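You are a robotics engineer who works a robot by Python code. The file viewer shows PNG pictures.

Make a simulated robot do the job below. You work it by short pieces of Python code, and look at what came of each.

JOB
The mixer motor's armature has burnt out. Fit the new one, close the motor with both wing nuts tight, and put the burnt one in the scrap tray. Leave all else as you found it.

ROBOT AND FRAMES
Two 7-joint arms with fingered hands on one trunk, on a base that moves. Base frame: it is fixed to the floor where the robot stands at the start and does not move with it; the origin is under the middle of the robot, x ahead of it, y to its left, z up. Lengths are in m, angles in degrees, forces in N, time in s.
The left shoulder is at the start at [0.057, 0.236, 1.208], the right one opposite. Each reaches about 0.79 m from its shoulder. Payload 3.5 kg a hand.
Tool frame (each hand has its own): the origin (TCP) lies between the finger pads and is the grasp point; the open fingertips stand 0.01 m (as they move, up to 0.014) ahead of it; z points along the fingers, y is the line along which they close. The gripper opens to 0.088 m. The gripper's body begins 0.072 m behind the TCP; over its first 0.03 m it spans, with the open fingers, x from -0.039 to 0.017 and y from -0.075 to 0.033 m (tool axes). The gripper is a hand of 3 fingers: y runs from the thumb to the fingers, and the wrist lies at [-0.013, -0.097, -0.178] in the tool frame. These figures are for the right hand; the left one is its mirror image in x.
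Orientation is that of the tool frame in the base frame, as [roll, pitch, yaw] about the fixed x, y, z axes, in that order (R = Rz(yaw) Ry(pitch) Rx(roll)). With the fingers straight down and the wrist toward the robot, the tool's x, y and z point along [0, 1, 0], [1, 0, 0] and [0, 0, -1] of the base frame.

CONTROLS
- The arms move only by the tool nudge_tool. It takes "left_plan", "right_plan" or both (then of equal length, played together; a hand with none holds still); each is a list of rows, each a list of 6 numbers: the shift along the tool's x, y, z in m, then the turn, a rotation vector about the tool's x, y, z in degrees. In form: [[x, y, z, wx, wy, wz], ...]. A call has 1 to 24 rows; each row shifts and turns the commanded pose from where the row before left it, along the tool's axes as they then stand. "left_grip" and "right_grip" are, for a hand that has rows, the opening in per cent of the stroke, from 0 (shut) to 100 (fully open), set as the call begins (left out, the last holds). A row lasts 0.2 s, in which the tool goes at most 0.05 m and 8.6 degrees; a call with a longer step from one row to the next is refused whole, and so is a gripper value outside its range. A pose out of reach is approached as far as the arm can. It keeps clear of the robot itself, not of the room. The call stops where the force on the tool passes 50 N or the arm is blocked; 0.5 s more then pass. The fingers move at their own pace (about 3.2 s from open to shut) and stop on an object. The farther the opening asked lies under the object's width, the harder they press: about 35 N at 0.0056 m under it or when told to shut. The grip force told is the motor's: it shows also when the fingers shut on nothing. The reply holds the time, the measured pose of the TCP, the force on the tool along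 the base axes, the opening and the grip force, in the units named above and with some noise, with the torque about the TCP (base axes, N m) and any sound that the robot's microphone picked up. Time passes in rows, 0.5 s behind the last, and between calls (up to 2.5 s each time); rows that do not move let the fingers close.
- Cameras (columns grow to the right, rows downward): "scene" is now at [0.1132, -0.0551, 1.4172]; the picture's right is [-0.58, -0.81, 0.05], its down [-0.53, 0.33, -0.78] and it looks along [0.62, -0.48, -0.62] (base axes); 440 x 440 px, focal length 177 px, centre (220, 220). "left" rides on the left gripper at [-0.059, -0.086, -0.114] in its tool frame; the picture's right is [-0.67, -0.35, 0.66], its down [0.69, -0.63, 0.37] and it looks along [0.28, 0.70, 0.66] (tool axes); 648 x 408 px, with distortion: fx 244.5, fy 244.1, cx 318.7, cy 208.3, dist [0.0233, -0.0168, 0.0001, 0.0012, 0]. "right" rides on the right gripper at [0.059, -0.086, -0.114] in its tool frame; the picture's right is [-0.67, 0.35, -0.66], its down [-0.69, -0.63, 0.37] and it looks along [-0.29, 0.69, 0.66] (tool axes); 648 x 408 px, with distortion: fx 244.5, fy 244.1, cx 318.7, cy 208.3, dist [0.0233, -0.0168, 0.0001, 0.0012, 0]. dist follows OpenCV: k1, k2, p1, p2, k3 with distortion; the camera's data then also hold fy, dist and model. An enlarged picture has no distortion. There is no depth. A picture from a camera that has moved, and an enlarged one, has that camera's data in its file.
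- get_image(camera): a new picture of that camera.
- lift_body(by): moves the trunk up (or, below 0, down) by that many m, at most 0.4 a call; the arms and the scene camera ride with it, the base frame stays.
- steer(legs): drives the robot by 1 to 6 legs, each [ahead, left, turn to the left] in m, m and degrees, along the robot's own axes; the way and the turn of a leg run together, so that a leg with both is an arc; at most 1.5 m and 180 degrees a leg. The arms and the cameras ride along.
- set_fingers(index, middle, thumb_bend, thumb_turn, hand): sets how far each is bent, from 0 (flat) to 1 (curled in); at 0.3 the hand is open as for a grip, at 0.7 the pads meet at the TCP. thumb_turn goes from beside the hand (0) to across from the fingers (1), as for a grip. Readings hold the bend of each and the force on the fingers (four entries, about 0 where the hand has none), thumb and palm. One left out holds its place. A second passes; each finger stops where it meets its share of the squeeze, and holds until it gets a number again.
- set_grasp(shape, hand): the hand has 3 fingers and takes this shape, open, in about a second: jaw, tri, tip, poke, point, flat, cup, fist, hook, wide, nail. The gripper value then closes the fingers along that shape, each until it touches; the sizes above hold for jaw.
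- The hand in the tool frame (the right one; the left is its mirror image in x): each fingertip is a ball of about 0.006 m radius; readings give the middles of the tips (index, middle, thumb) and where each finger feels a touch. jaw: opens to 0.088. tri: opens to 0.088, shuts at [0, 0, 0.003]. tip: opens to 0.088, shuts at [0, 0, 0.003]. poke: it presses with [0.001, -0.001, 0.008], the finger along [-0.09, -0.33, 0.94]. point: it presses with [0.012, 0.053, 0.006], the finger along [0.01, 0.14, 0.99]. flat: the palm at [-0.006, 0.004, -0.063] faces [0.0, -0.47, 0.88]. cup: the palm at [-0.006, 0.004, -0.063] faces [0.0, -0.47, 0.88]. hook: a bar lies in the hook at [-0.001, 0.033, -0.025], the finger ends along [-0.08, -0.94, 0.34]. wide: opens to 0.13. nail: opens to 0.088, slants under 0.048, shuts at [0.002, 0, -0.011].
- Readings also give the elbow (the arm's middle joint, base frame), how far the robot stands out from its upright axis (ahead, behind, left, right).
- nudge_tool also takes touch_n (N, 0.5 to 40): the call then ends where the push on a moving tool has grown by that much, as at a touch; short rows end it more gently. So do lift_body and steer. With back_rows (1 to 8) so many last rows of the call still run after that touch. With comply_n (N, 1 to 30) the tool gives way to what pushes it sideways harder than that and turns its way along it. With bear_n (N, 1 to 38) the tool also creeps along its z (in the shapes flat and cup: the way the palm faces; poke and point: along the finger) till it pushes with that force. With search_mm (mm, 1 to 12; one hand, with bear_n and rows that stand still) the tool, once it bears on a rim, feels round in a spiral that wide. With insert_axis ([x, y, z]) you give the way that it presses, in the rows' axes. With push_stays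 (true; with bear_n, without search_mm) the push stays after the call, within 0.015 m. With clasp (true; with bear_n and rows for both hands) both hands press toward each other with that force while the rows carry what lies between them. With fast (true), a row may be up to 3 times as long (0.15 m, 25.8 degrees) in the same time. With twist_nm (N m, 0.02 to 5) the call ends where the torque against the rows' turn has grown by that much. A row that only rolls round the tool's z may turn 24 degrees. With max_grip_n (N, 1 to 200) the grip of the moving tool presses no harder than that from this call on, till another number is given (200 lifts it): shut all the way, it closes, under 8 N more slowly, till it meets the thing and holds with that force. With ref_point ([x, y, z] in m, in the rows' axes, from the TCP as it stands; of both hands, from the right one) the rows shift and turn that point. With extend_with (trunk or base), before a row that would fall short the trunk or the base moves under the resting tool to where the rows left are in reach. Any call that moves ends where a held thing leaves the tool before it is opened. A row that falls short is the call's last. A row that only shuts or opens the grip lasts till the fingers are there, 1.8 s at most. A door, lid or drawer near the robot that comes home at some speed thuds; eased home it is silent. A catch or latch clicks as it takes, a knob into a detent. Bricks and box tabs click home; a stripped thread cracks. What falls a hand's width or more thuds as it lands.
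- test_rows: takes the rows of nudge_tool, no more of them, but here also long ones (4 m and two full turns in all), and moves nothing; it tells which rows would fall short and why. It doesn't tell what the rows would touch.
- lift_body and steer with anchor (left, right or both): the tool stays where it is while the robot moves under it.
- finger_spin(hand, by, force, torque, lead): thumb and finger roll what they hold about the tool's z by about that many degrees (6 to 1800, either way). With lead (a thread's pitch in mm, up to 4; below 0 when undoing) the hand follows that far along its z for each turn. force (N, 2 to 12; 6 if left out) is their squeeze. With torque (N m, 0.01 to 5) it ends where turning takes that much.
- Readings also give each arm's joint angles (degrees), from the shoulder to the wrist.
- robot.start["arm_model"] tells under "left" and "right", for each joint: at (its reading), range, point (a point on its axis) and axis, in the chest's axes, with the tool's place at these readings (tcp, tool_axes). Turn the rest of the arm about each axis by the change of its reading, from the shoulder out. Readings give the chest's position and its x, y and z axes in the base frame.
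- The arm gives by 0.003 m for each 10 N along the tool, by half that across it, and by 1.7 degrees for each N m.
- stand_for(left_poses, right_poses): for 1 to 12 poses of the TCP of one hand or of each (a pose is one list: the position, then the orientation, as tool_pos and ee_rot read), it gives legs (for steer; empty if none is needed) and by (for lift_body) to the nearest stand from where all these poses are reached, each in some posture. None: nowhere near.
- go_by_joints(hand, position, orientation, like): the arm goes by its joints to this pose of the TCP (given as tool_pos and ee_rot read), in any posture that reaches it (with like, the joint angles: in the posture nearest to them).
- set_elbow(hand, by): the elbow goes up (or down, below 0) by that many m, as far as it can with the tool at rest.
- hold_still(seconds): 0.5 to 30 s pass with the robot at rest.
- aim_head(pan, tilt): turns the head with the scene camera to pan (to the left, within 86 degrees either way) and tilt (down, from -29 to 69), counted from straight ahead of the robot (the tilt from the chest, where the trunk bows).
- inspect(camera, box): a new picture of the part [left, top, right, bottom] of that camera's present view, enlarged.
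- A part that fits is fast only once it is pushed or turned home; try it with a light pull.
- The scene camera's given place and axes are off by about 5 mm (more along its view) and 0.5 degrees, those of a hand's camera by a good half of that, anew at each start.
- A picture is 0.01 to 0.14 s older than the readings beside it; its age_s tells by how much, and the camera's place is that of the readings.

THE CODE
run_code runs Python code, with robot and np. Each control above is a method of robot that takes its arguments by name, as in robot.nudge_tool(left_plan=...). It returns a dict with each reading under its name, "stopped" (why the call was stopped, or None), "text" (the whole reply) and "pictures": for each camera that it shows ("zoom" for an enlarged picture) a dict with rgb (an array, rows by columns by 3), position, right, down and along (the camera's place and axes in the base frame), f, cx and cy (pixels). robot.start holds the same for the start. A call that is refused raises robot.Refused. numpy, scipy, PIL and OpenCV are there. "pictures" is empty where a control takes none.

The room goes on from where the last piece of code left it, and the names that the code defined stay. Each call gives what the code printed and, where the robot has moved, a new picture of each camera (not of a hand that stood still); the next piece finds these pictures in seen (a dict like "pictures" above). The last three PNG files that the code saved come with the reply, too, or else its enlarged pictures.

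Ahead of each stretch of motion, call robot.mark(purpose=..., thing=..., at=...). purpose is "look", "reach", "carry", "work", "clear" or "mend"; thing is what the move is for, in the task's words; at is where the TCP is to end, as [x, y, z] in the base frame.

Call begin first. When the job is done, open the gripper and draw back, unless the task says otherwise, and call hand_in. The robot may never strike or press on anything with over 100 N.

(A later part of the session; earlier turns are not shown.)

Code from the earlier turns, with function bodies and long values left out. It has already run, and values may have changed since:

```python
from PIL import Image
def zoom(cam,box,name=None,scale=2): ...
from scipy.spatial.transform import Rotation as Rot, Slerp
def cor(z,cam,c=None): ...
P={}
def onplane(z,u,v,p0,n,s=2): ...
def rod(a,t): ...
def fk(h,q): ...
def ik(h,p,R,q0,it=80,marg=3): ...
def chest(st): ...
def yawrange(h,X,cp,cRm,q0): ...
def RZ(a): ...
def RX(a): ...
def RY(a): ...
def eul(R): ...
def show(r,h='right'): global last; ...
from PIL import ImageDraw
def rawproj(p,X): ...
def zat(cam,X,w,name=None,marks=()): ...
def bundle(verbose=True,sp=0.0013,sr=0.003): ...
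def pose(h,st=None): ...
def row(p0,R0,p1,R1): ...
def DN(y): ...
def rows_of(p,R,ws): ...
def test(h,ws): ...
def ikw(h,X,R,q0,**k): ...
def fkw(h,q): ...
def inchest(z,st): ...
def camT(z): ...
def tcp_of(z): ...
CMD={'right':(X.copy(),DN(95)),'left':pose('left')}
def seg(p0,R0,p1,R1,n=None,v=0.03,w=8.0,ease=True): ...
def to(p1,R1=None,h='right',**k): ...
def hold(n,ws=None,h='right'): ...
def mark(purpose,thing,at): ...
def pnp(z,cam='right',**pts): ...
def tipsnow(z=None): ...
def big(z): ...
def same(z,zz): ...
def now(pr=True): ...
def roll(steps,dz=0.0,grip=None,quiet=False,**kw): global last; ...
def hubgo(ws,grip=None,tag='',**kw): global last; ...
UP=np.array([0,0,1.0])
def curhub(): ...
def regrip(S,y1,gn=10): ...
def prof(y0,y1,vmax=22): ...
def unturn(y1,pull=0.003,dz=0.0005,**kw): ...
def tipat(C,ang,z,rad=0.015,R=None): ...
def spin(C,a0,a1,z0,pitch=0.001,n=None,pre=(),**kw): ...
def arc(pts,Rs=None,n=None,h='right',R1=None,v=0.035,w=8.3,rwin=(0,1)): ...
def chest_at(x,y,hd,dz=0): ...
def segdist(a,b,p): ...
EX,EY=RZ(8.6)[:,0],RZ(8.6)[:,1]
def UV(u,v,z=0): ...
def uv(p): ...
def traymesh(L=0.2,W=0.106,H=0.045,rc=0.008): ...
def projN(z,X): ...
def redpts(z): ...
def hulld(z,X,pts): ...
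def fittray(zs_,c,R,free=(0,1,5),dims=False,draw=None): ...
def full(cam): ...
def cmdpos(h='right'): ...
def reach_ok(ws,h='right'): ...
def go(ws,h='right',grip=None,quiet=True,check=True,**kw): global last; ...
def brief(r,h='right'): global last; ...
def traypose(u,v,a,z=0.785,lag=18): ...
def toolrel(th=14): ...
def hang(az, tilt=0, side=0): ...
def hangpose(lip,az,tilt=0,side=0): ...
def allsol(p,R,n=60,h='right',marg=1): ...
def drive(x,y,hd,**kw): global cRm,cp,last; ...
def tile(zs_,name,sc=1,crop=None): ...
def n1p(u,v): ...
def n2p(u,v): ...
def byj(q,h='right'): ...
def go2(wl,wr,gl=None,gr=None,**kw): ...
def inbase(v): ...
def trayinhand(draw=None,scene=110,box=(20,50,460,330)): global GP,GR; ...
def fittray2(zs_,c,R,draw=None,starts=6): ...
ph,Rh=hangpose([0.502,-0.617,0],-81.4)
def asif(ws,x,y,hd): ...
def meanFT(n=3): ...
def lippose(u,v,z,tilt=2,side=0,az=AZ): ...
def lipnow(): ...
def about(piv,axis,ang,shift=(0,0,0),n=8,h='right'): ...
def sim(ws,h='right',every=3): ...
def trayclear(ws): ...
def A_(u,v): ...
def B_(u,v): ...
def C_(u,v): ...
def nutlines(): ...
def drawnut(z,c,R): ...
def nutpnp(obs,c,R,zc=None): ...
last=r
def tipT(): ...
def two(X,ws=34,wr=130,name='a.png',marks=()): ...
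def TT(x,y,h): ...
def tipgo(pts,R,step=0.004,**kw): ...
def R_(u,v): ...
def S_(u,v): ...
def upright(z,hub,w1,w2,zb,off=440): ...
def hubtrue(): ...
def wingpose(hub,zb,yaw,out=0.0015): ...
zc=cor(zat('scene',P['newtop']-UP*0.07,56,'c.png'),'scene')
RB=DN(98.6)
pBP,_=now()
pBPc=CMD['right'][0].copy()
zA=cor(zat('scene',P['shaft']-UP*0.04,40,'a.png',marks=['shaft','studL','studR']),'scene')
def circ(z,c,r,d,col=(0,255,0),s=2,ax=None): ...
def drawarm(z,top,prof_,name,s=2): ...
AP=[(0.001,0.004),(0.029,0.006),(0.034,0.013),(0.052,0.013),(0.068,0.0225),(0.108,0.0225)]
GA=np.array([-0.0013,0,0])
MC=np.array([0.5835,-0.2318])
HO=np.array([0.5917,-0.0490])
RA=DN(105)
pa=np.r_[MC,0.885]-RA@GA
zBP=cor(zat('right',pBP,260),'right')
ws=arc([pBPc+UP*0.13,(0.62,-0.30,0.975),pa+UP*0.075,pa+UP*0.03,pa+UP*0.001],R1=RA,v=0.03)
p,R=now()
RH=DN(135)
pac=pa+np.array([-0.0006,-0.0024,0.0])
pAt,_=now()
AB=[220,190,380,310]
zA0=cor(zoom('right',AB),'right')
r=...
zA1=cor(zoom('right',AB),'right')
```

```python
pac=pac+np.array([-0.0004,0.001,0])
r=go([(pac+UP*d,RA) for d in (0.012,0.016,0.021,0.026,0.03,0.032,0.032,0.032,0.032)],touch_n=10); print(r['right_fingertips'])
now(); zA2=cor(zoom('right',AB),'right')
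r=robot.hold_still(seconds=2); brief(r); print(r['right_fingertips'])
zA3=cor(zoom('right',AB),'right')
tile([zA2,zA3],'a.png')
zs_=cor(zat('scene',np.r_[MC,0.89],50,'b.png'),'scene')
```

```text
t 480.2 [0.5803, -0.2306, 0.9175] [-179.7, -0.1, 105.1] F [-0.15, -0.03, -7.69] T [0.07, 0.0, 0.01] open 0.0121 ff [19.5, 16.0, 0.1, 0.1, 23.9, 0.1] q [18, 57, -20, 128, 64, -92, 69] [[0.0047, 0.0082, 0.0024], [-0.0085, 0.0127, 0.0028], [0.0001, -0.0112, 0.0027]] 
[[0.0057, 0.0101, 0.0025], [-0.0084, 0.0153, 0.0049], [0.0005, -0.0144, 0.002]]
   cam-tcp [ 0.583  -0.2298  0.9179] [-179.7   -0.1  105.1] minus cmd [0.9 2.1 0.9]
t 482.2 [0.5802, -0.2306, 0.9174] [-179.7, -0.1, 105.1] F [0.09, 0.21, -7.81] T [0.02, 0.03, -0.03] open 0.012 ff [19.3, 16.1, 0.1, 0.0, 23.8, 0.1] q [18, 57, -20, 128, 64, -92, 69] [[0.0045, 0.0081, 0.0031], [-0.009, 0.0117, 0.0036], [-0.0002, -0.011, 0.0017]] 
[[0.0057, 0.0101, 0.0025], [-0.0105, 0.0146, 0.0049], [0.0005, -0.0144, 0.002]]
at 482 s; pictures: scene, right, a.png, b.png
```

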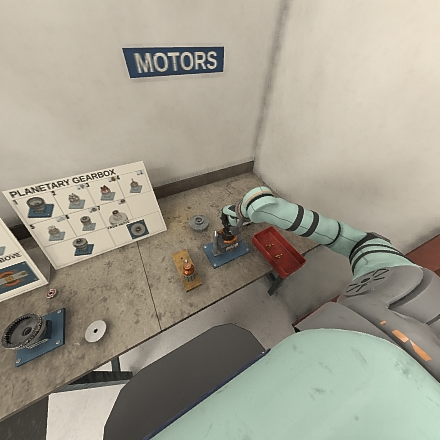

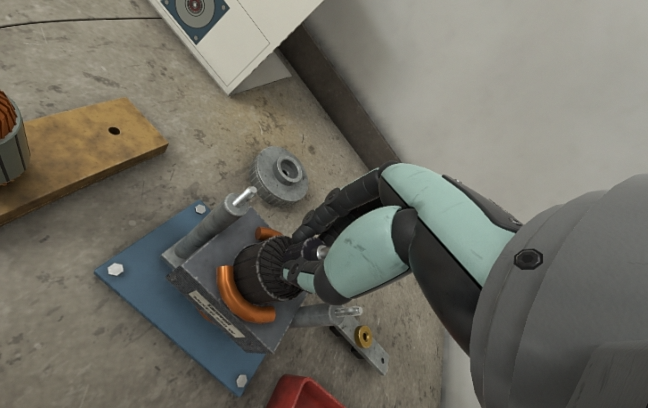

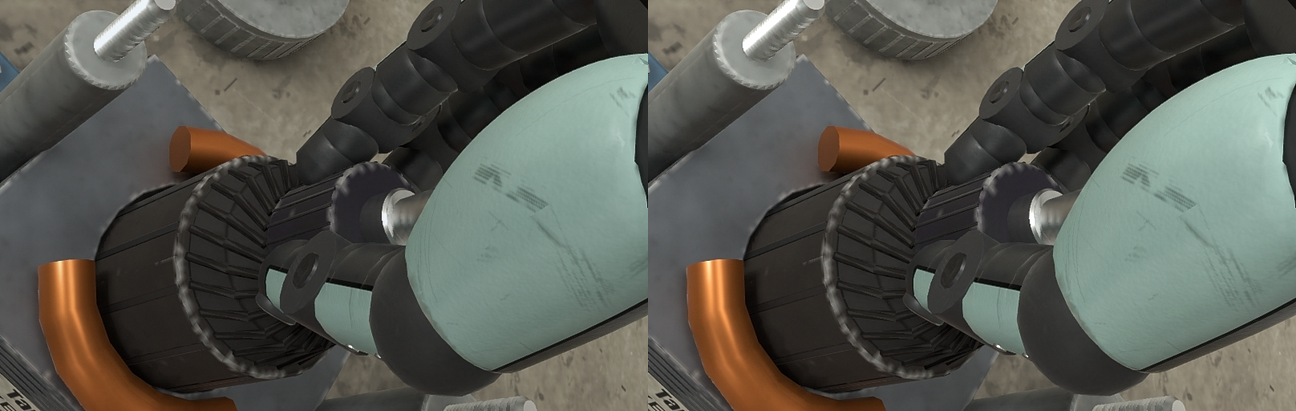

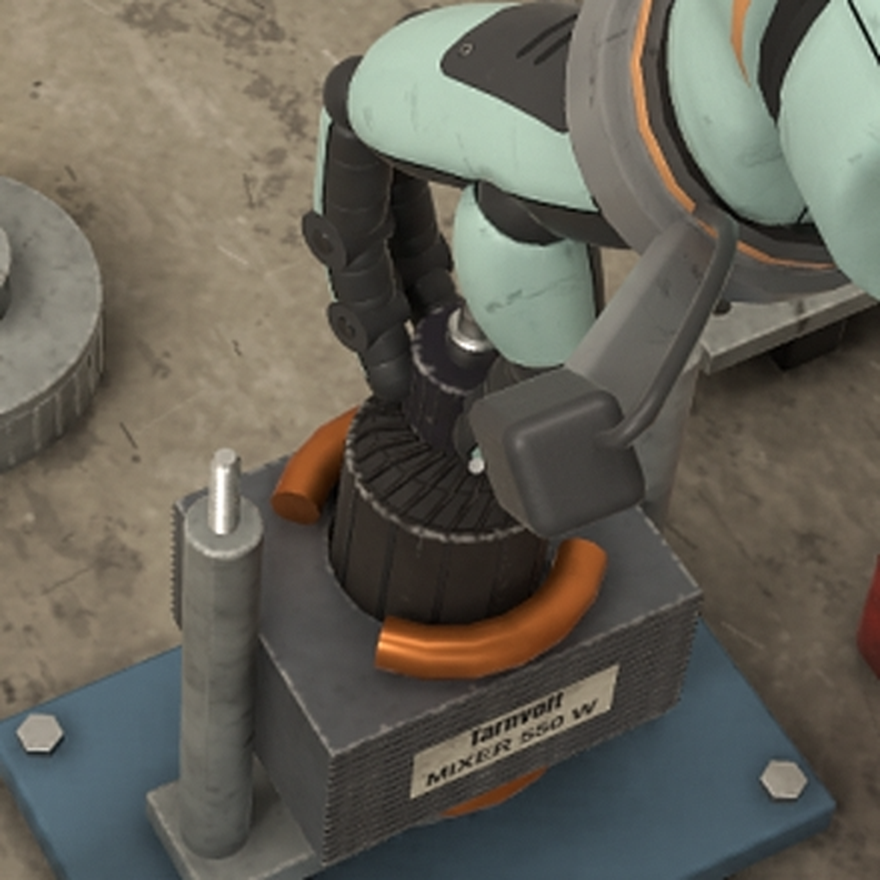

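```python
import cv2
def shift(a,b,box):
    l,t,r_,bt=box; A=cv2.cvtColor(a['rgb'],cv2.COLOR_RGB2GRAY).astype(np.float32); B=cv2.cvtColor(b['rgb'],cv2.COLOR_RGB2GRAY).astype(np.float32)
    m=cv2.matchTemplate(B[t-20:bt+20,l-20:r_+20],A[t:bt,l:r_],cv2.TM_CCOEFF_NORMED); j,i=np.unravel_index(m.argmax(),m.shape)
    f=lambda a,b,c:0.5*(a-c)/(a-2*b+c)
    try: return round(i-20+f(*m[j,i-1:i+2]),2),round(j-20+f(*m[j-1:j+2,i]),2),round(float(m.max()),2)
    except Exception: return i-20,j-20
for a,b in ((zA0,zA1),(zA1,zA2),(zA2,zA3)):
    print(shift(a,b,(325,170,402,235)),shift(a,b,(185,220,255,340)))
def ring(c,ax,r,n=72):
    e1=np.cross(ax,[0,1,0]); e1/=np.linalg.norm(e1); e2=np.cross(ax,e1); t=np.linspace(0,2*np.pi,n+1)
    return c+r*(np.outer(np.cos(t),e1)+np.outer(np.sin(t),e2))
AP=[(0.001,0.004),(0.030,0.006),(0.0355,0.0125),(0.0535,0.0125),(0.069,0.0228),(0.112,0.0228),(0.152,0.004)]
def drawarm(z,top,ax,s=2,prof_=None):
    im=Image.fromarray(z['rgb']); im=im.resize((im.width*s,im.height*s),Image.LANCZOS); d=ImageDraw.Draw(im)
    for dz,r in prof_ or AP: d.line([tuple(v*s) for v in projN(z,ring(top-ax*dz,ax,r))],fill=(0,255,0))
    return im
drawarm(zA0,P['shaft'],UP).save('a.png')
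drawarm(zA3,P['shaft']+UP*0.032,UP).save('b.png')
```

```text
(np.float64(-1.72), np.float64(3.16), 0.98) (np.float64(-0.64), np.float64(-0.23), 0.52)
(np.float64(6.29), np.float64(6.16), 0.97) (np.float64(0.06), np.float64(1.13), 0.78)
(np.float64(-0.37), np.float64(0.29), 0.98) (np.float64(-0.3), np.float64(0.1), 0.98)
at 482 s; pictures: a.png, b.png
```

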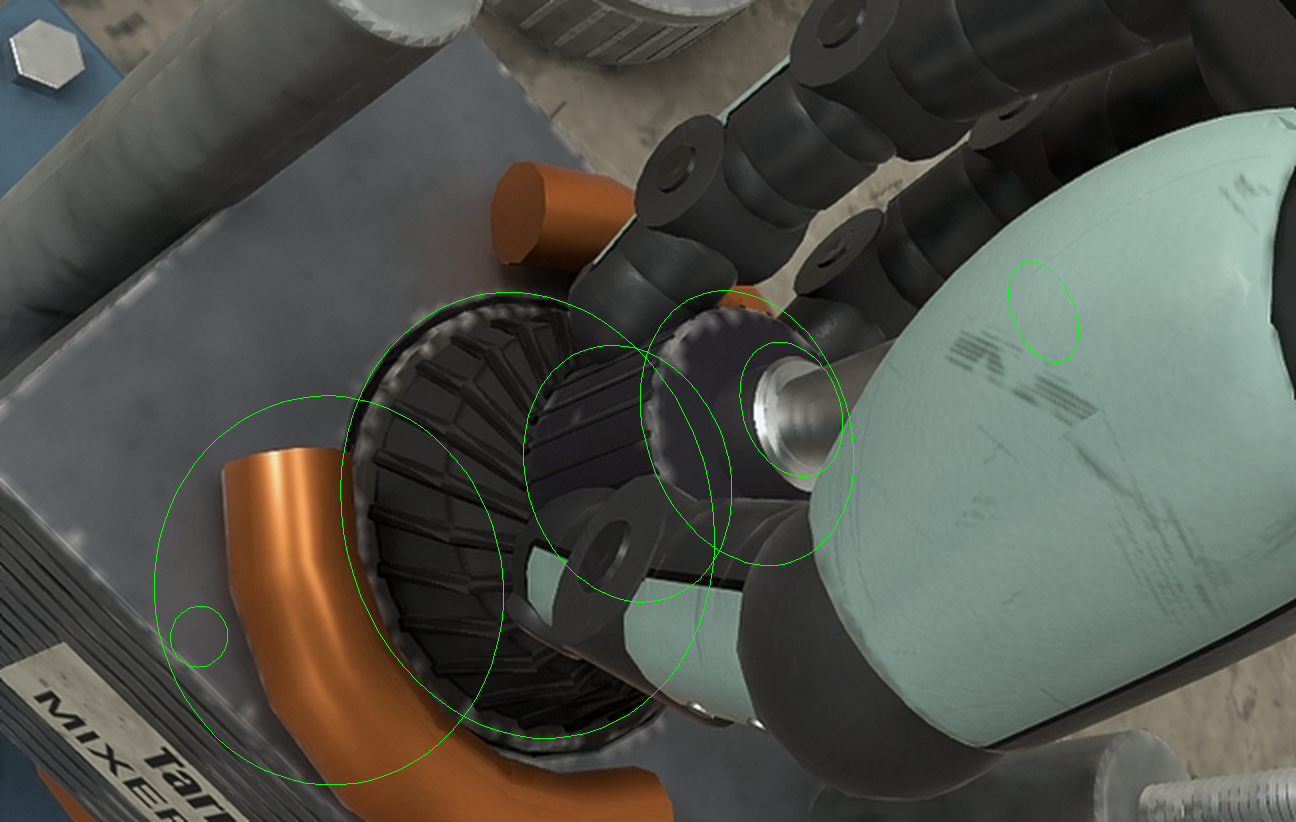

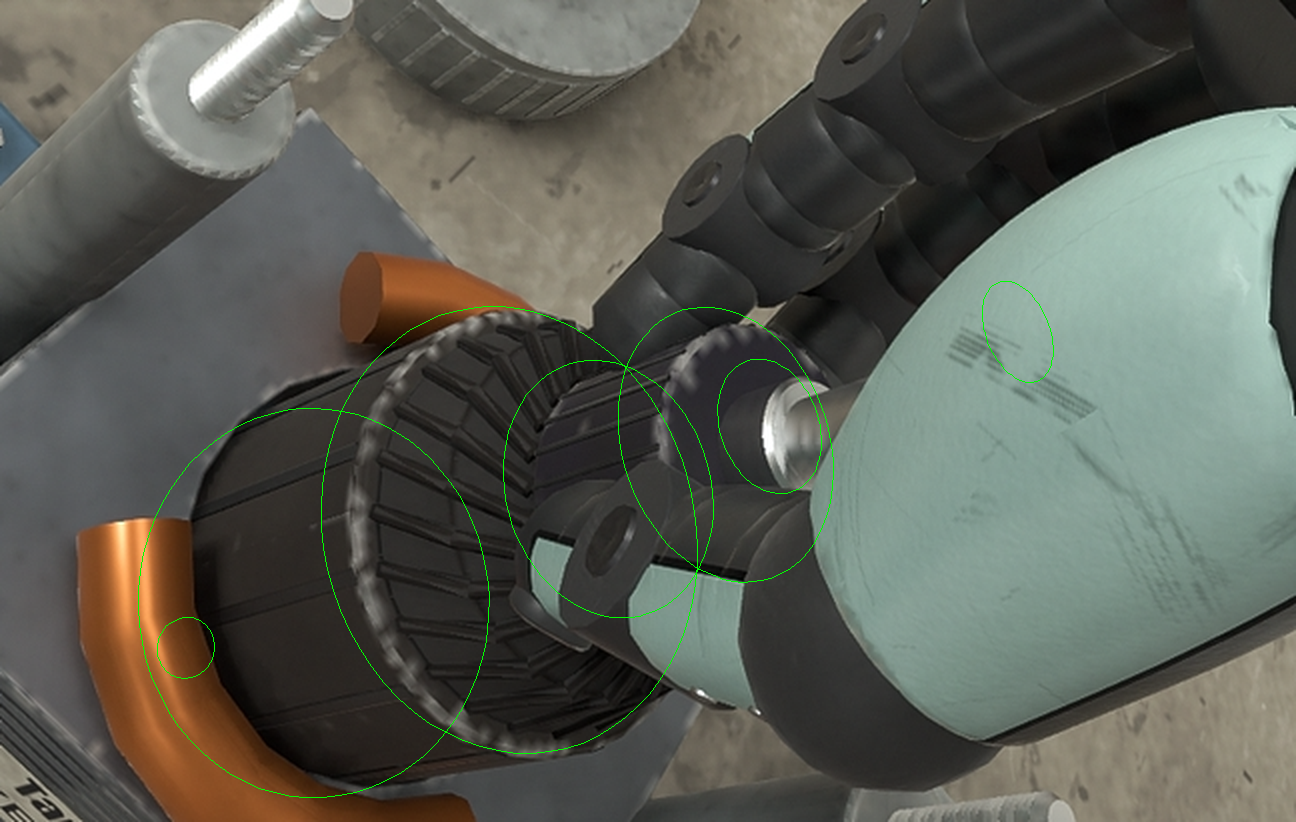

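```python
r=go([(pac+UP*d,RA) for d in (0.037,0.045,0.055,0.067,0.08)]); print(r['right_fingertips'])
zA4=cor(zoom('right',AB),'right'); sh=shift(zA3,zA4,(325,170,402,235)); print(sh)
assert abs(sh[0])<8 and abs(sh[1])<8
GA=np.array([-0.004,0,0])
ph=np.r_[HO,0.906]-RH@GA
ws=arc([pac+UP*0.145,(0.622,-0.17,1.03),ph+UP*0.085,ph],R1=RH,v=0.022,rwin=(0.15,0.85)); print(len(ws))
r=go(ws+hold(2,ws)); print(r['right_fingertips']); p,R=now()
zA5=cor(zoom('right',AB),'right'); print(shift(zA4,zA5,(325,170,402,235)))
zs=two(np.r_[HO,0.795],ws=30,wr=110,marks=[np.r_[HO,0.778]])
```

```text
t 483.6 [0.5799, -0.2293, 0.9662] [-179.8, 0.0, 105.1] F [0.1, 0.1, 0.7] T [0.0, -0.02, -0.03] open 0.0037 ff [0.0, 0.0, 0.0, 0.1, 0.0, 0.0] q [24, 62, -18, 131, 74, -98, 75]  ['stopped in row 5 (right hand): the held thing left the tool; the commanded pose is now the measured one']
[[0.0053, 0.0071, 0.003], [-0.0088, 0.0033, 0.0012], [0.0008, -0.0035, 0.0008]]
(np.int64(-20), np.int64(-20))
Traceback (most recent call last):
  File "code141", line 3, in <module>
    assert abs(sh[0])<8 and abs(sh[1])<8
           ^^^^^^^^^^^^^^^^^^^^^^^^^^^^^
AssertionError
at 484 s; pictures: scene, right, 887_zoom.png
```

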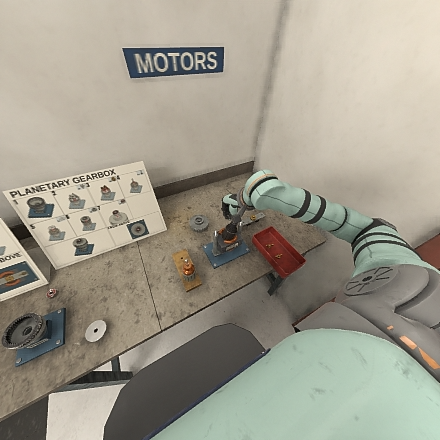

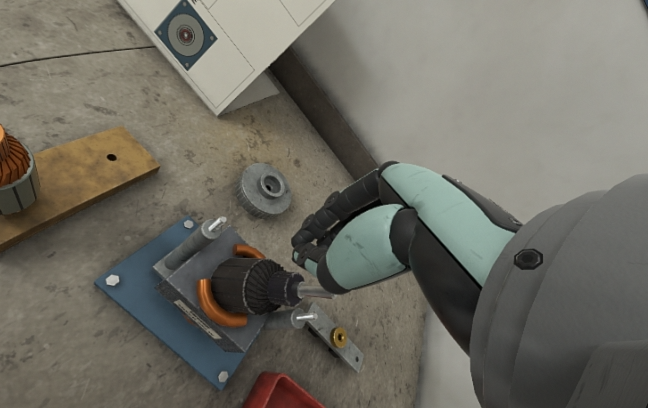

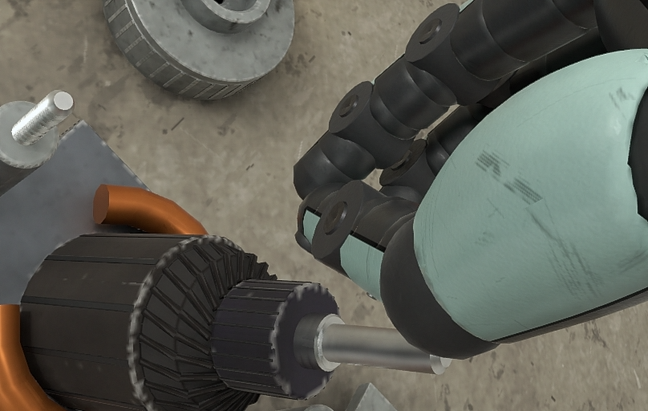

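```python
print(last['text'].split('\n')[-3:])
zS=cor(zat('scene',np.r_[MC+[0,-0.01],0.90],52,'a.png'),'scene')
zR=cor(zoom('right',[190,215,390,341],'b.png'),'right')
now()
```

```text
['chest axes: [[0.9854, 0.1463, -0.0875], [-0.1469, 0.9891, -0.0006], [0.0864, 0.0134, 0.9962]]', 'head pan, tilt: [-28.1, 45.1]', 'stopped in row 5 (right hand): the held thing left the tool; the commanded pose is now the measured one']
   cam-tcp [ 0.5824 -0.2278  0.9655] [-179.8   -0.1  105.2] minus cmd [ 2.5  1.5 -0.7]
at 484 s; pictures: a.png, b.png
```

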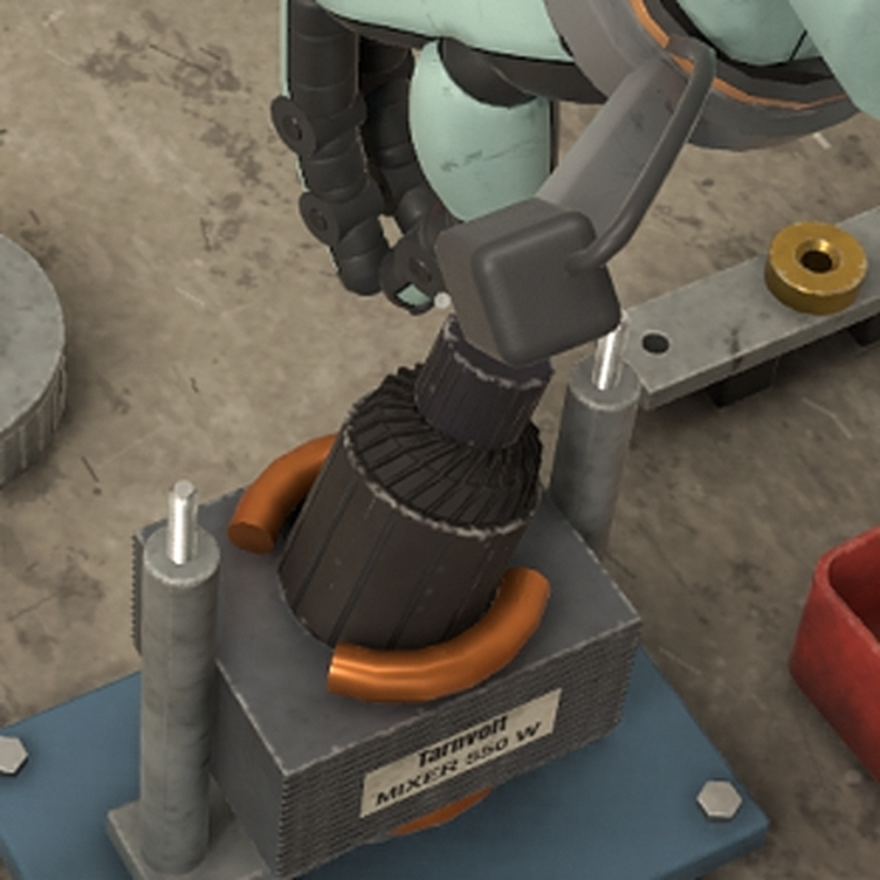

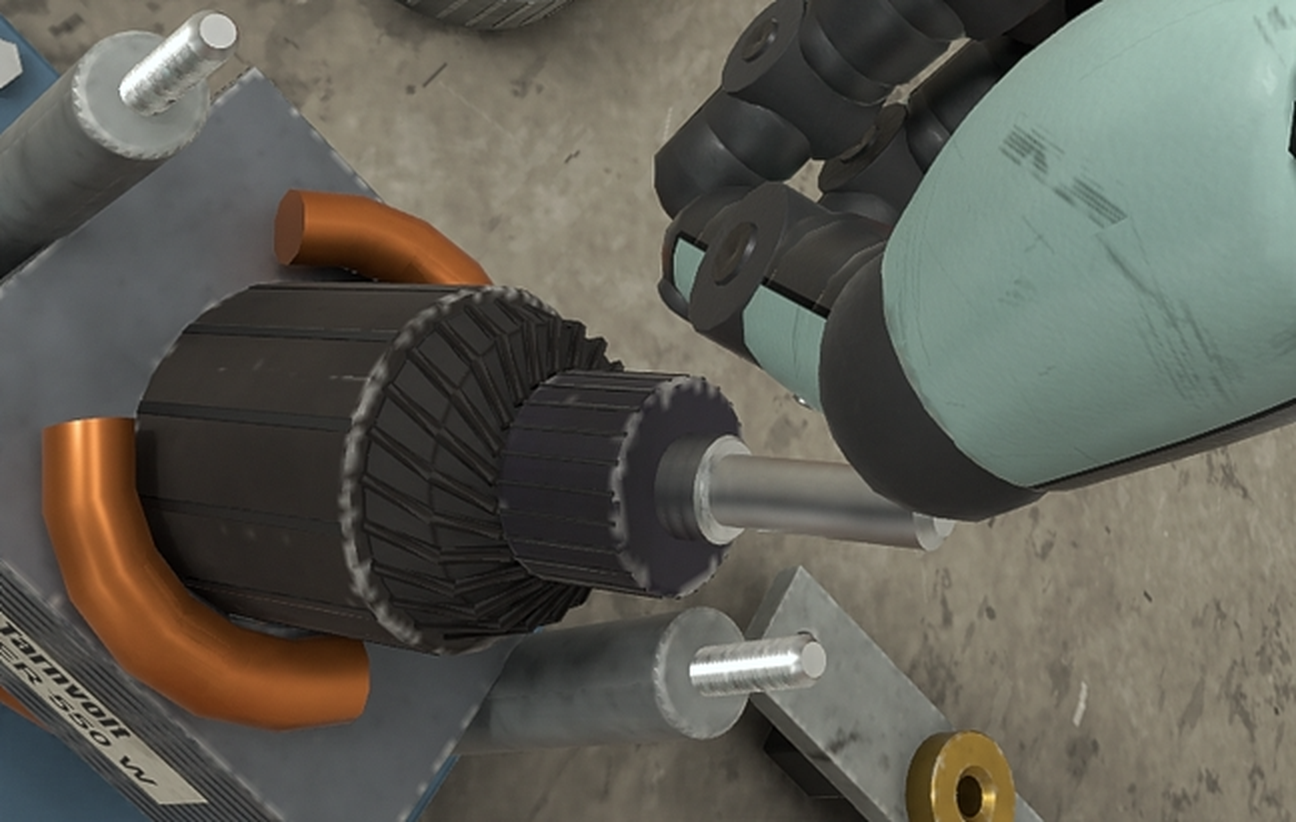

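```python
from scipy.optimize import least_squares
def armfit(obs,top,ax,pr=True):
    def un(x):
        a=ax+np.r_[x[3:5],0]; return top+x[:3],a/np.linalg.norm(a)
    def res(x):
        t,a=un(x); out=[]
        for z,(dz,r_),pts,s in obs:
            if r_==0: out+=list(projN(z,[t-a*dz])[0]*s-np.array(pts[0])); continue
            q=projN(z,ring(t-a*dz,a,r_,240))*s; A,B=q[:-1],q[1:]
            for p_ in np.array(pts,float):
                k=np.clip(((p_-A)*(B-A)).sum(1)/((B-A)**2).sum(1),0,1); d=p_-(A+k[:,None]*(B-A)); i=np.argmin((d**2).sum(1)); e=(B-A)[i]
                out.append((d[i,0]*e[1]-d[i,1]*e[0])/np.linalg.norm(e))
        return np.array(out)
    s=least_squares(res,np.zeros(5),x_scale=[0.001]*3+[0.01]*2,diff_step=None); t,a=un(s.x)
    if pr: print('top',t,'axis',a.round(4),'tilt',np.degrees(np.arccos(a[2])).round(1),'rms',np.sqrt((s.fun**2).mean()).round(1))
    return t,a
COL,COM_,COMB,CORE,COREB=AP[1],AP[2],AP[3],(0.0695,0.0225),AP[5]
obs=[(zR,CORE,[(490,287),(440,297),(400,335),(370,395),(350,470),(348,530),(362,590),(400,632),(440,652)],2),
(zR,COM_,[(690,376),(655,392),(628,435),(613,500),(620,555),(650,592),(685,597),(715,572),(735,420)],2),
(zR,COL,[(727,436),(703,460),(693,495),(702,533),(722,543)],2),
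(zS,CORE,[(400,368),(362,398),(343,440),(355,470),(385,500),(430,525),(480,535),(520,522),(541,490)],2),
(zS,COM_,[(450,325),(447,345),(470,372),(505,387),(540,380)],2)]
At,Aa=armfit(obs,np.array([0.585,-0.26,0.965]),np.array([0.03,-0.28,0.96]))
print('uv axis',Aa@EX,Aa@EY,'core bottom',At-Aa*0.112,'grasp',At-Aa*0.046)
drawarm(zS,At,Aa).save('a.png'); drawarm(zR,At,Aa).save('b.png')
```

```text
top [ 0.5909 -0.2653  0.9582] axis [ 0.0444 -0.3183  0.947 ] tilt 18.7 rms 4.1
uv axis -0.003714919781656872 -0.32131938251160763 core bottom [ 0.5859 -0.2296  0.8522] grasp [ 0.5889 -0.2506  0.9147]
at 484 s; pictures: a.png, b.png
```

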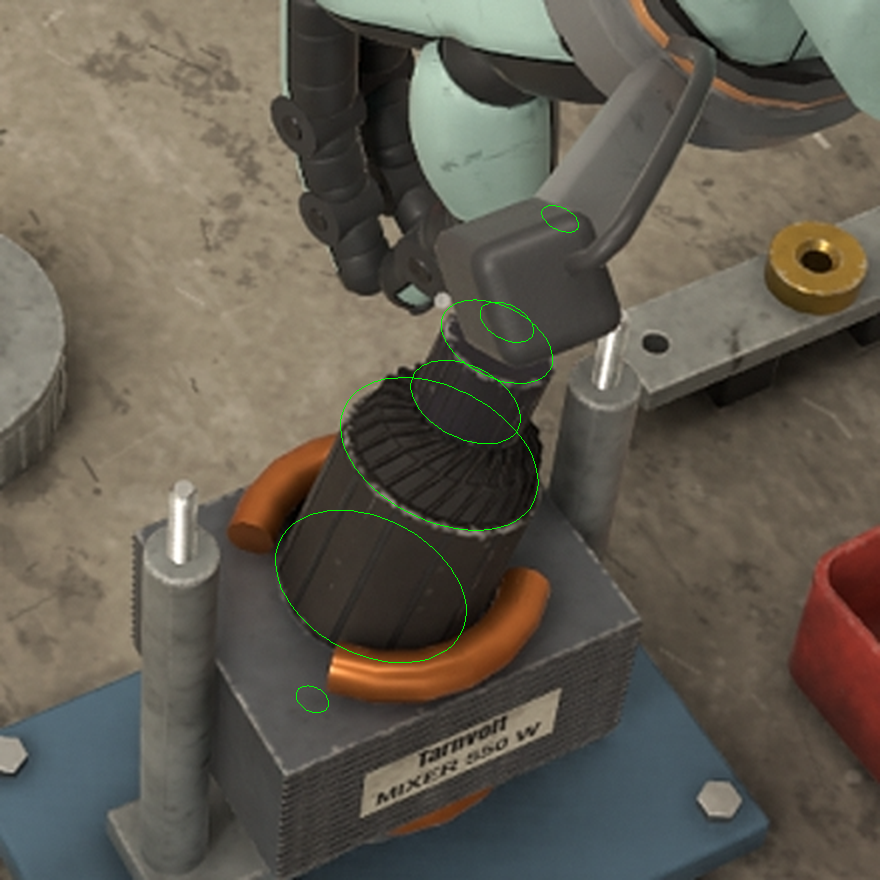

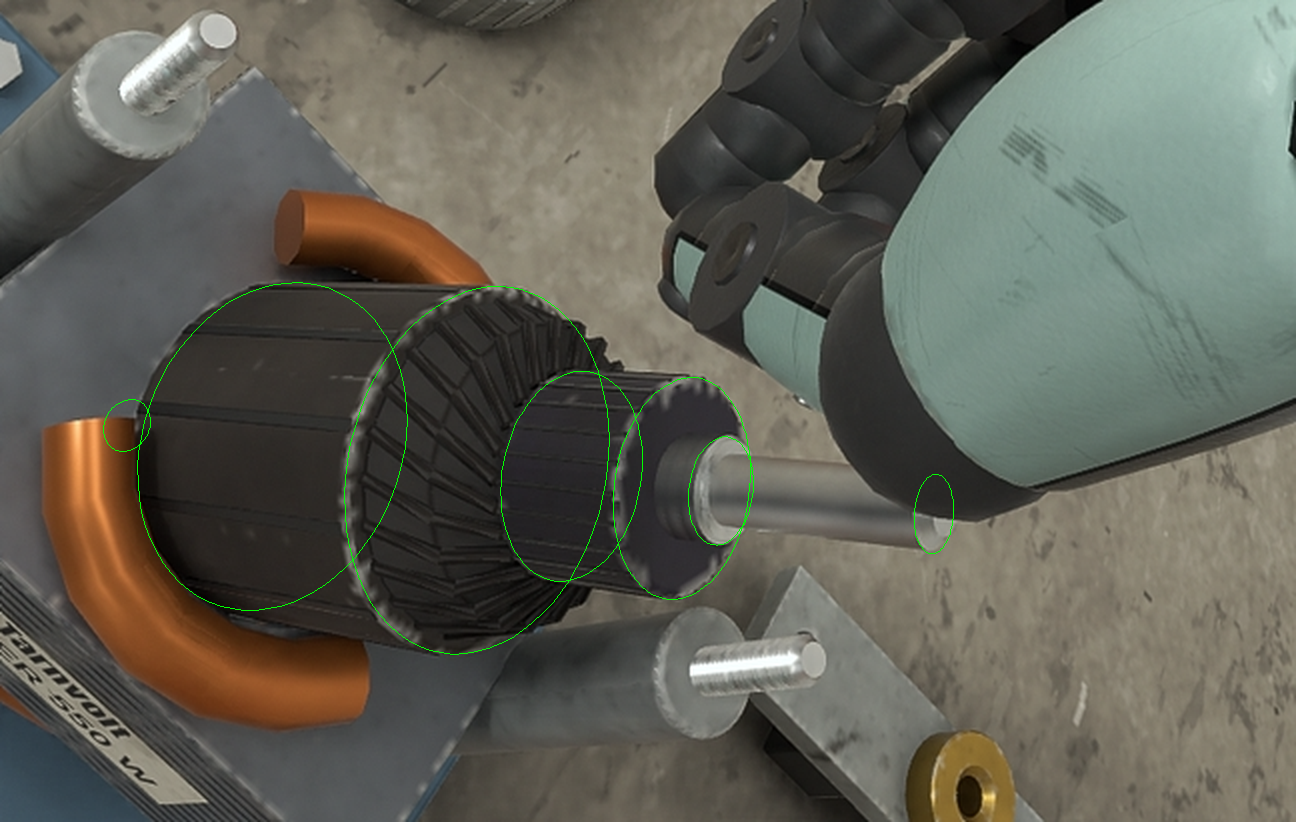

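```python
def RU(deg): return Rot.from_rotvec(EX*np.radians(deg)).as_matrix()   # + leans the top to the right (-v)
print(RU(18.7)@UP,Aa)
GC=np.array([-0.0008,0,0.0027]); DG=0.0785
RG=RU(18.7+26)@DN(98.6); gp=At-Aa*DG-EX*0.001
pg=gp-RG@GC
print('shaft top in tool',RG.T@(At-pg),'stud',RG.T@(P['studR']-pg))
mark('mend','burnt armature',pg)
cp,cRm=chest(last)
p0=CMD['right'][0]
ws=arc([(p0+pg+Aa*0.055)/2+UP*0.012,pg+Aa*0.055,pg+Aa*0.022],R1=RG,n=16,rwin=(0,0.65))
for w in ws[::2]: print((w[1].T@(At-w[0])*1000).round(),(w[1].T@(P['studR']-w[0])*1000).round())
sim(ws,every=4)
RS=RU(26)@DN(98.6)
sim([(np.r_[MC,0.92],RS),(np.r_[MC,0.99],RS),(np.r_[HO,0.97],RS),(np.r_[HO,0.84],RS)],every=1)
```

```text
[ 0.0479 -0.317   0.9472] [ 0.0444 -0.3183  0.947 ]
shaft top in tool [ 0.0336  0.0007 -0.0679] stud [-0.0054 -0.0016 -0.0536]
[-35.   1.   6.] [-54.  -3.  43.]
[-28.   2.   2.] [-51.  -3.  36.]
[-18.   2.  -5.] [-47.  -2.  25.]
[ -7.   1. -14.] [-41.  -2.  10.]
[  6.   1. -21.] [-32.  -2.  -4.]
[ 15.   1. -30.] [-24.  -1. -15.]
[ 19.   1. -39.] [-20.  -1. -25.]
[ 23.   1. -46.] [-16.  -1. -31.]
    3 True [ 14.  63.  -8. 126.  79. -81.  64.] [ 0.22 -0.55  1.06]
    7 True [  4.  57.   0. 116.  91. -65.  48.] [ 0.18 -0.54  1.04]
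    11 True [  1.  51.   1. 110.  98. -60.  38.] [ 0.17 -0.52  1.01]
    15 True [  1.  49.   0. 109.  97. -60.  37.] [ 0.16 -0.52  1.  ]
    0 True [  7.  55.  -7. 121.  75. -70.  59.] [ 0.19 -0.53  1.02]
    1 True [ 12.  63.  -3. 125.  85. -76.  68.] [ 0.21 -0.55  1.06]
    2 True [ 38.  41. -34. 122.  64. -91.  97.] [ 0.34 -0.45  1.02]
    3 True [ 26.  35. -39. 109.  43. -68.  82.] [ 0.29 -0.44  0.97]
at 484 s; pictures: none, as the robot has not moved
```

```python
r=go(hold(1)+ws,grip=72); print(r['right_fingertips'])
p,R=now()
zR=cor(zoom('right',[210,170,410,296]),'right')
drawarm(zR,At,Aa).save('b.png')
zS=cor(zat('scene',np.r_[MC+[0,-0.01],0.90],52,'a.png'),'scene')
```

```text
t 488.1 [0.5877, -0.2474, 0.9084] [179.8, -44.8, 98.8] F [0.1, 0.1, 0.0] T [0.01, 0.02, 0.01] open 0.0652 ff [0.1, 0.1, 0.0, 0.0, 0.0, 0.0] q [1, 48, 2, 109, 96, -62, 38]  
[[0.0057, 0.0374, 0.0046], [-0.009, 0.0376, 0.0027], [0.0, -0.0388, 0.0028]]
   cam-tcp [ 0.5892 -0.2474  0.907 ] [179.8 -44.8  98.8] minus cmd [ 1.6  1.4 -0.2]
at 488 s; pictures: scene, right, b.png, a.png
```

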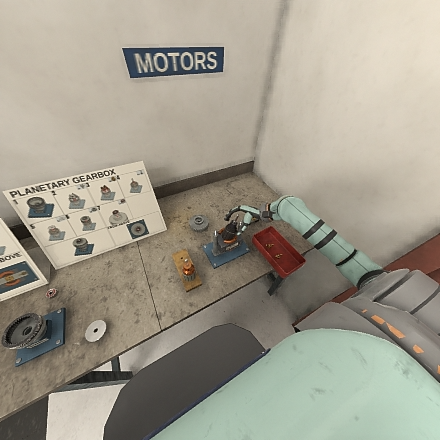

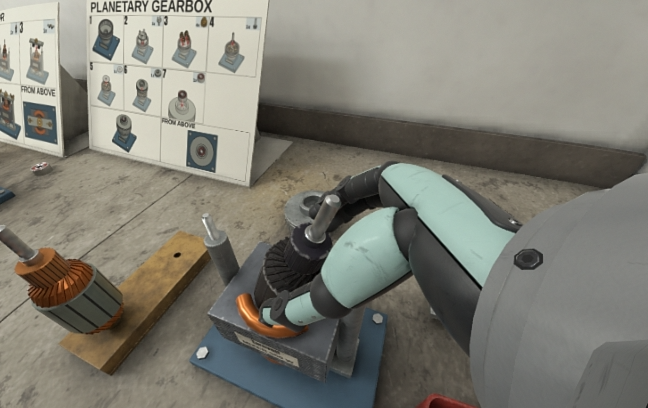

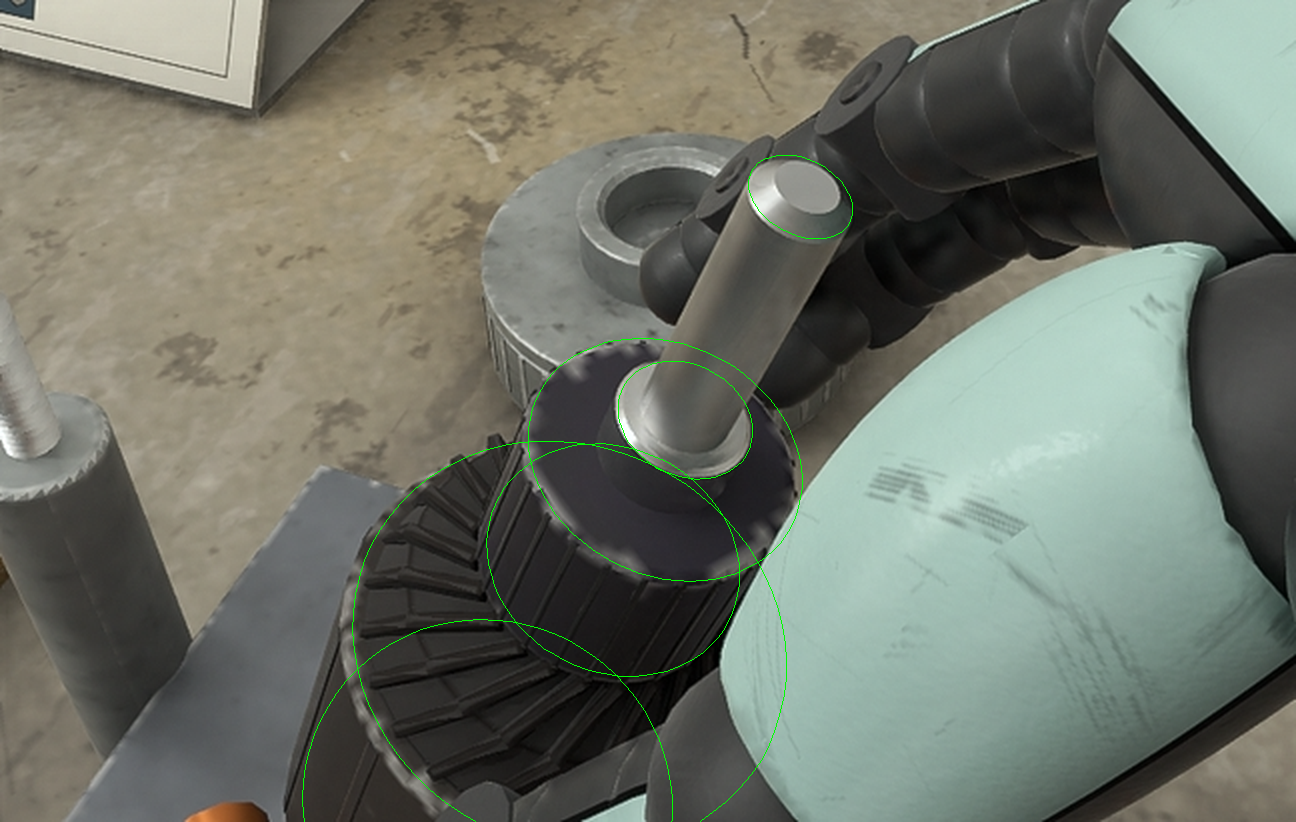

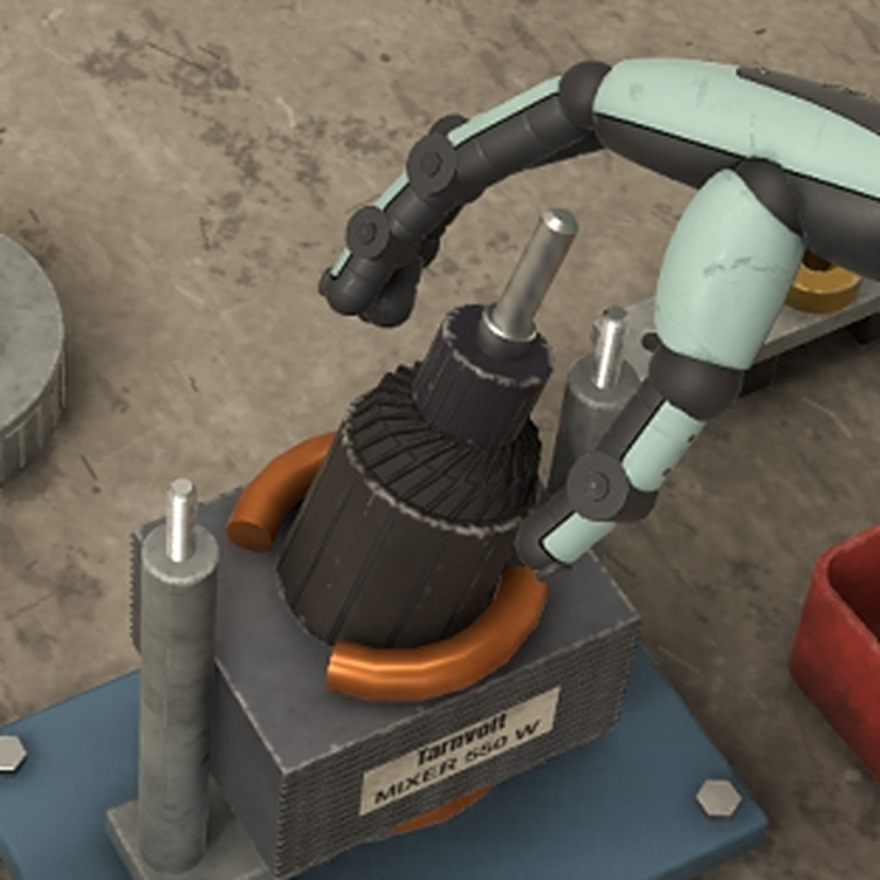

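```python
pgc=pg-np.array([0.0008,0.0012,0])
r=go(to(pgc,n=6),touch_n=4); p,R=now()
CB=[190,150,410,290]
zR=cor(zoom('right',CB),'right')
drawarm(zR,At,Aa).save('b.png')
def lat(At,Aa,p,R,tips):
    e=np.cross(R[:,1],-Aa); e/=np.linalg.norm(e); f=np.cross(-Aa,e)
    for t in tips:
        if t is None: continue
        d=p+R@np.array(t)-At; print('   lateral %.1f  across %.1f  down %.1f'%(d@e*1000,d@f*1000,-d@Aa*1000))
lat(At,Aa,*tcp_of(robot.get_image(camera='right')['pictures']['right']),r['right_fingertips'])
zS=cor(zat('scene',np.r_[MC+[0,-0.01],0.90],52,'a.png'),'scene')
```

```text
t 489.6 [0.5866, -0.2415, 0.8875] [179.8, -44.8, 98.8] F [0.1, 0.1, -0.2] T [0.0, 0.02, -0.03] open 0.0652 ff [0.0, 0.0, 0.0, 0.0, 0.0, 0.1] q [1, 44, 1, 108, 94, -62, 35]  
   cam-tcp [ 0.5862 -0.2406  0.8859] [179.8 -44.9  98.9] minus cmd [ 0.4  2.4 -0.5]
   lateral 7.7  across 36.2  down 78.3
   lateral -6.3  across 36.4  down 83.0
   lateral 1.8  across -40.0  down 79.0
at 490 s; pictures: scene, right, b.png, a.png
```

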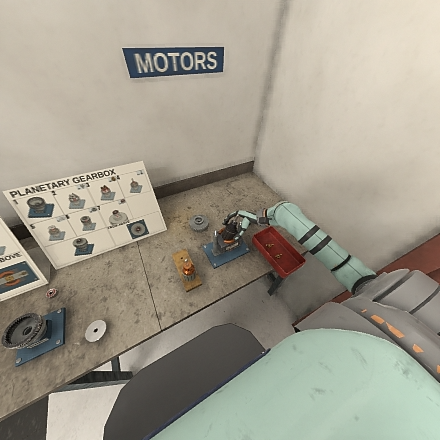

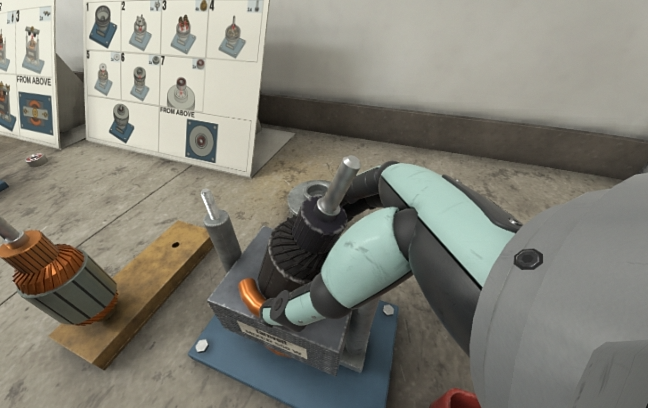

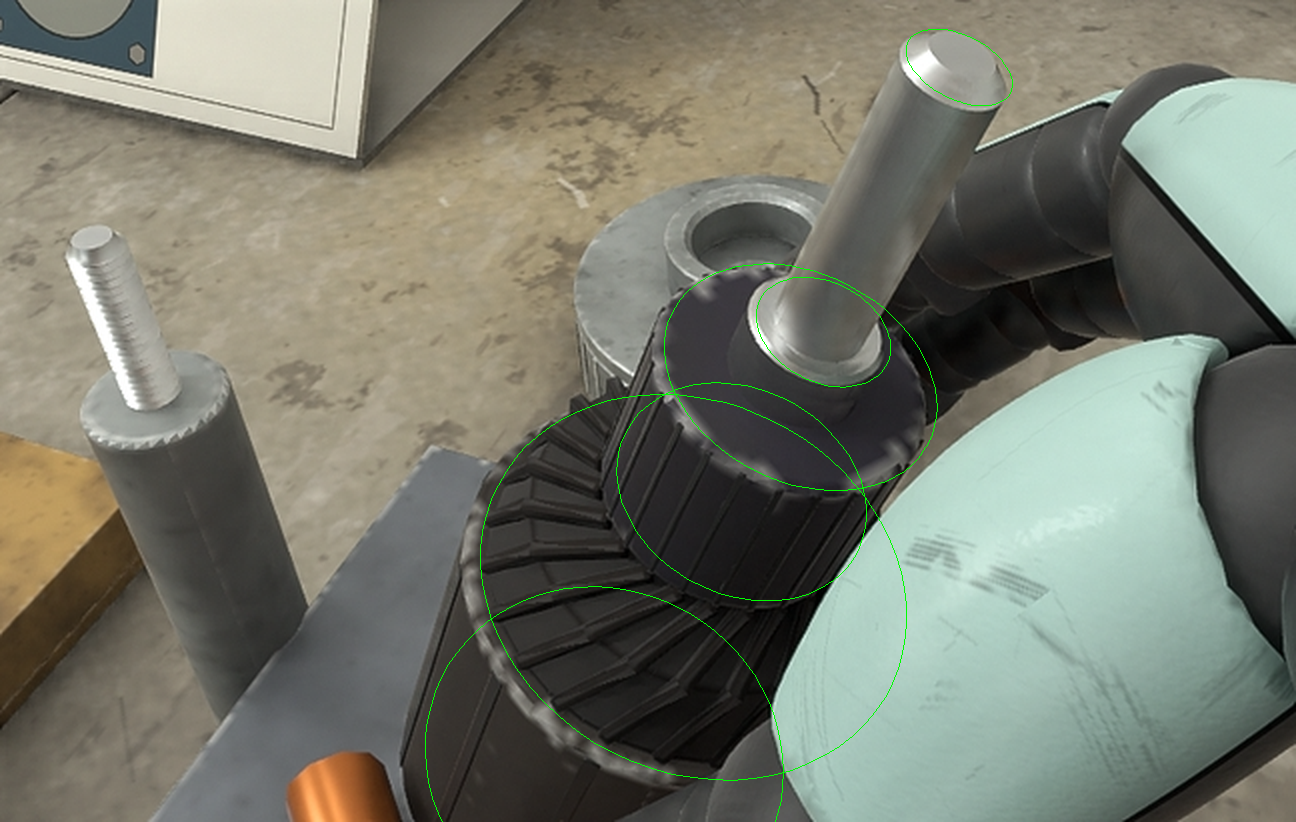

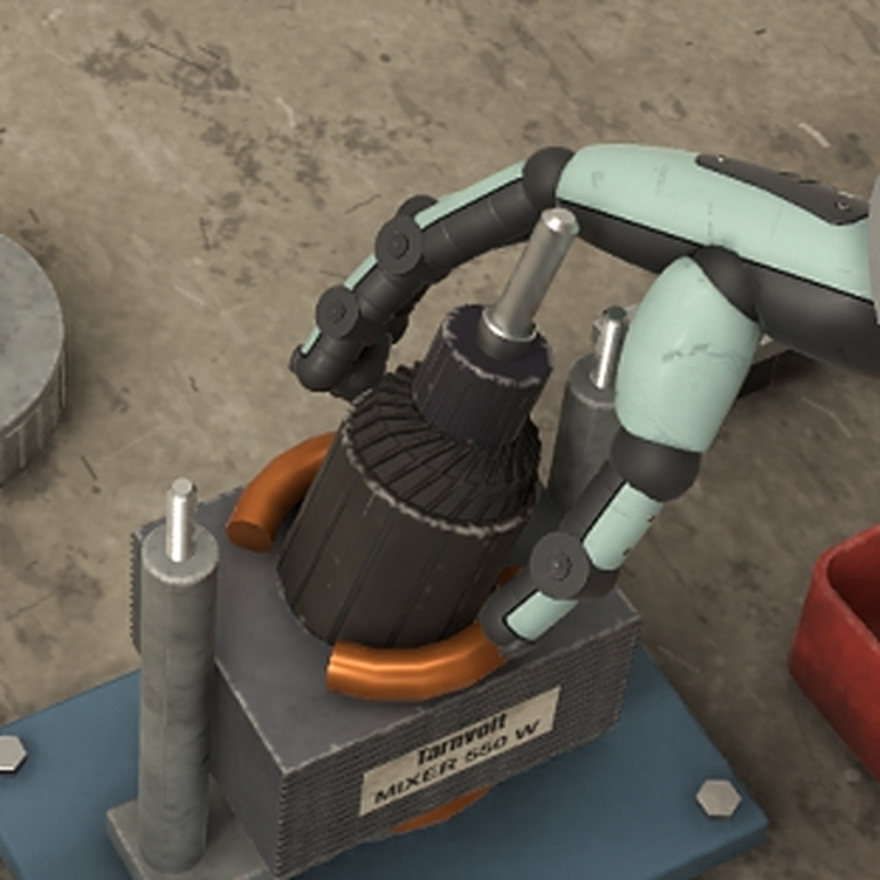

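```python
r=go(hold(8),grip=0,max_grip_n=28); print(r['right_fingertips'])
p,R=now(); lat(At,Aa,p,R,r['right_fingertips']); lat(At,Aa,p,R,r['right_touch'])
zC0=cor(zoom('right',CB),'right')
assert min(r['right_finger forces'][i] for i in (0,1,4))>5
p0,R0=CMD['right']; cb=At-Aa*0.112; d=(Aa+UP)/np.linalg.norm(Aa+UP)
ws=[(p0+d*s,R0) for s in (0.002,0.005,0.009,0.013)]
cb1=cb+d*0.013; cb2=np.r_[MC,cb1[2]+0.008]
for s in (0.08,0.22,0.4,0.6,0.78,0.92,1,1,1,1):
    Q=RU(-18.7*s); ws.append((cb1+(cb2-cb1)*s+Q@(p0-cb),Q@R0))
r=go(ws); print(r['right_fingertips']); now()
zC1=cor(zoom('right',CB),'right')
B1,B2=(325,130,460,250),(225,230,300,370)
print(shift(zC0,zC1,B1),shift(zC0,zC1,B2))
tile([zC0,zC1],'b.png')
zS=cor(zat('scene',np.r_[MC+[0,-0.01],0.91],52,'a.png'),'scene')
```

```text
t 492.7 [0.5868, -0.2417, 0.8877] [179.6, -44.8, 99.1] F [0.3, 0.16, 0.35] T [-0.02, -0.02, 0.07] open 0.0311 ff [18.1, 10.9, 0.0, 0.0, 27.5, 0.1] q [1, 44, 1, 108, 94, -62, 35] [[0.0036, 0.0197, 0.0028], [-0.0093, 0.0196, 0.0045], [-0.0003, -0.0241, 0.0029]] 
[[0.0042, 0.023, 0.0029], [-0.0096, 0.0231, 0.0037], [0.0004, -0.0269, 0.0033]]
   cam-tcp [ 0.5864 -0.2408  0.8862] [179.7 -44.8  99. ] minus cmd [ 0.6  2.1 -0.2]
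   lateral 5.4  across 21.9  down 77.0
   lateral -6.6  across 22.0  down 83.8
   lateral 2.2  across -28.0  down 79.0
   lateral 4.9  across 18.6  down 77.2
   lateral -6.0  across 18.5  down 84.4
   lateral 1.4  across -25.2  down 78.9
t 496.0 [0.5823, -0.2328, 0.9101] [180.0, -26.1, 98.8] F [0.24, -0.05, -8.19] T [0.0, 0.0, 0.01] open 0.0302 ff [17.1, 10.7, 0.1, 0.0, 26.8, 0.0] q [5, 52, -5, 121, 75, -72, 57] [[0.0042, 0.0196, 0.0031], [-0.0086, 0.0199, 0.0042], [-0.0009, -0.0252, 0.004]] 
[[0.0042, 0.023, 0.0029], [-0.0101, 0.0233, 0.0039], [-0.0009, -0.0279, 0.0022]]
   cam-tcp [ 0.5829 -0.2315  0.909 ] [-180.   -26.1   98.8] minus cmd [ 1.2  2.1 -0.6]
(np.float64(6.97), np.float64(10.43), 0.82) (np.float64(3.36), np.float64(5.85), 0.94)
at 496 s; pictures: scene, right, b.png, a.png
```

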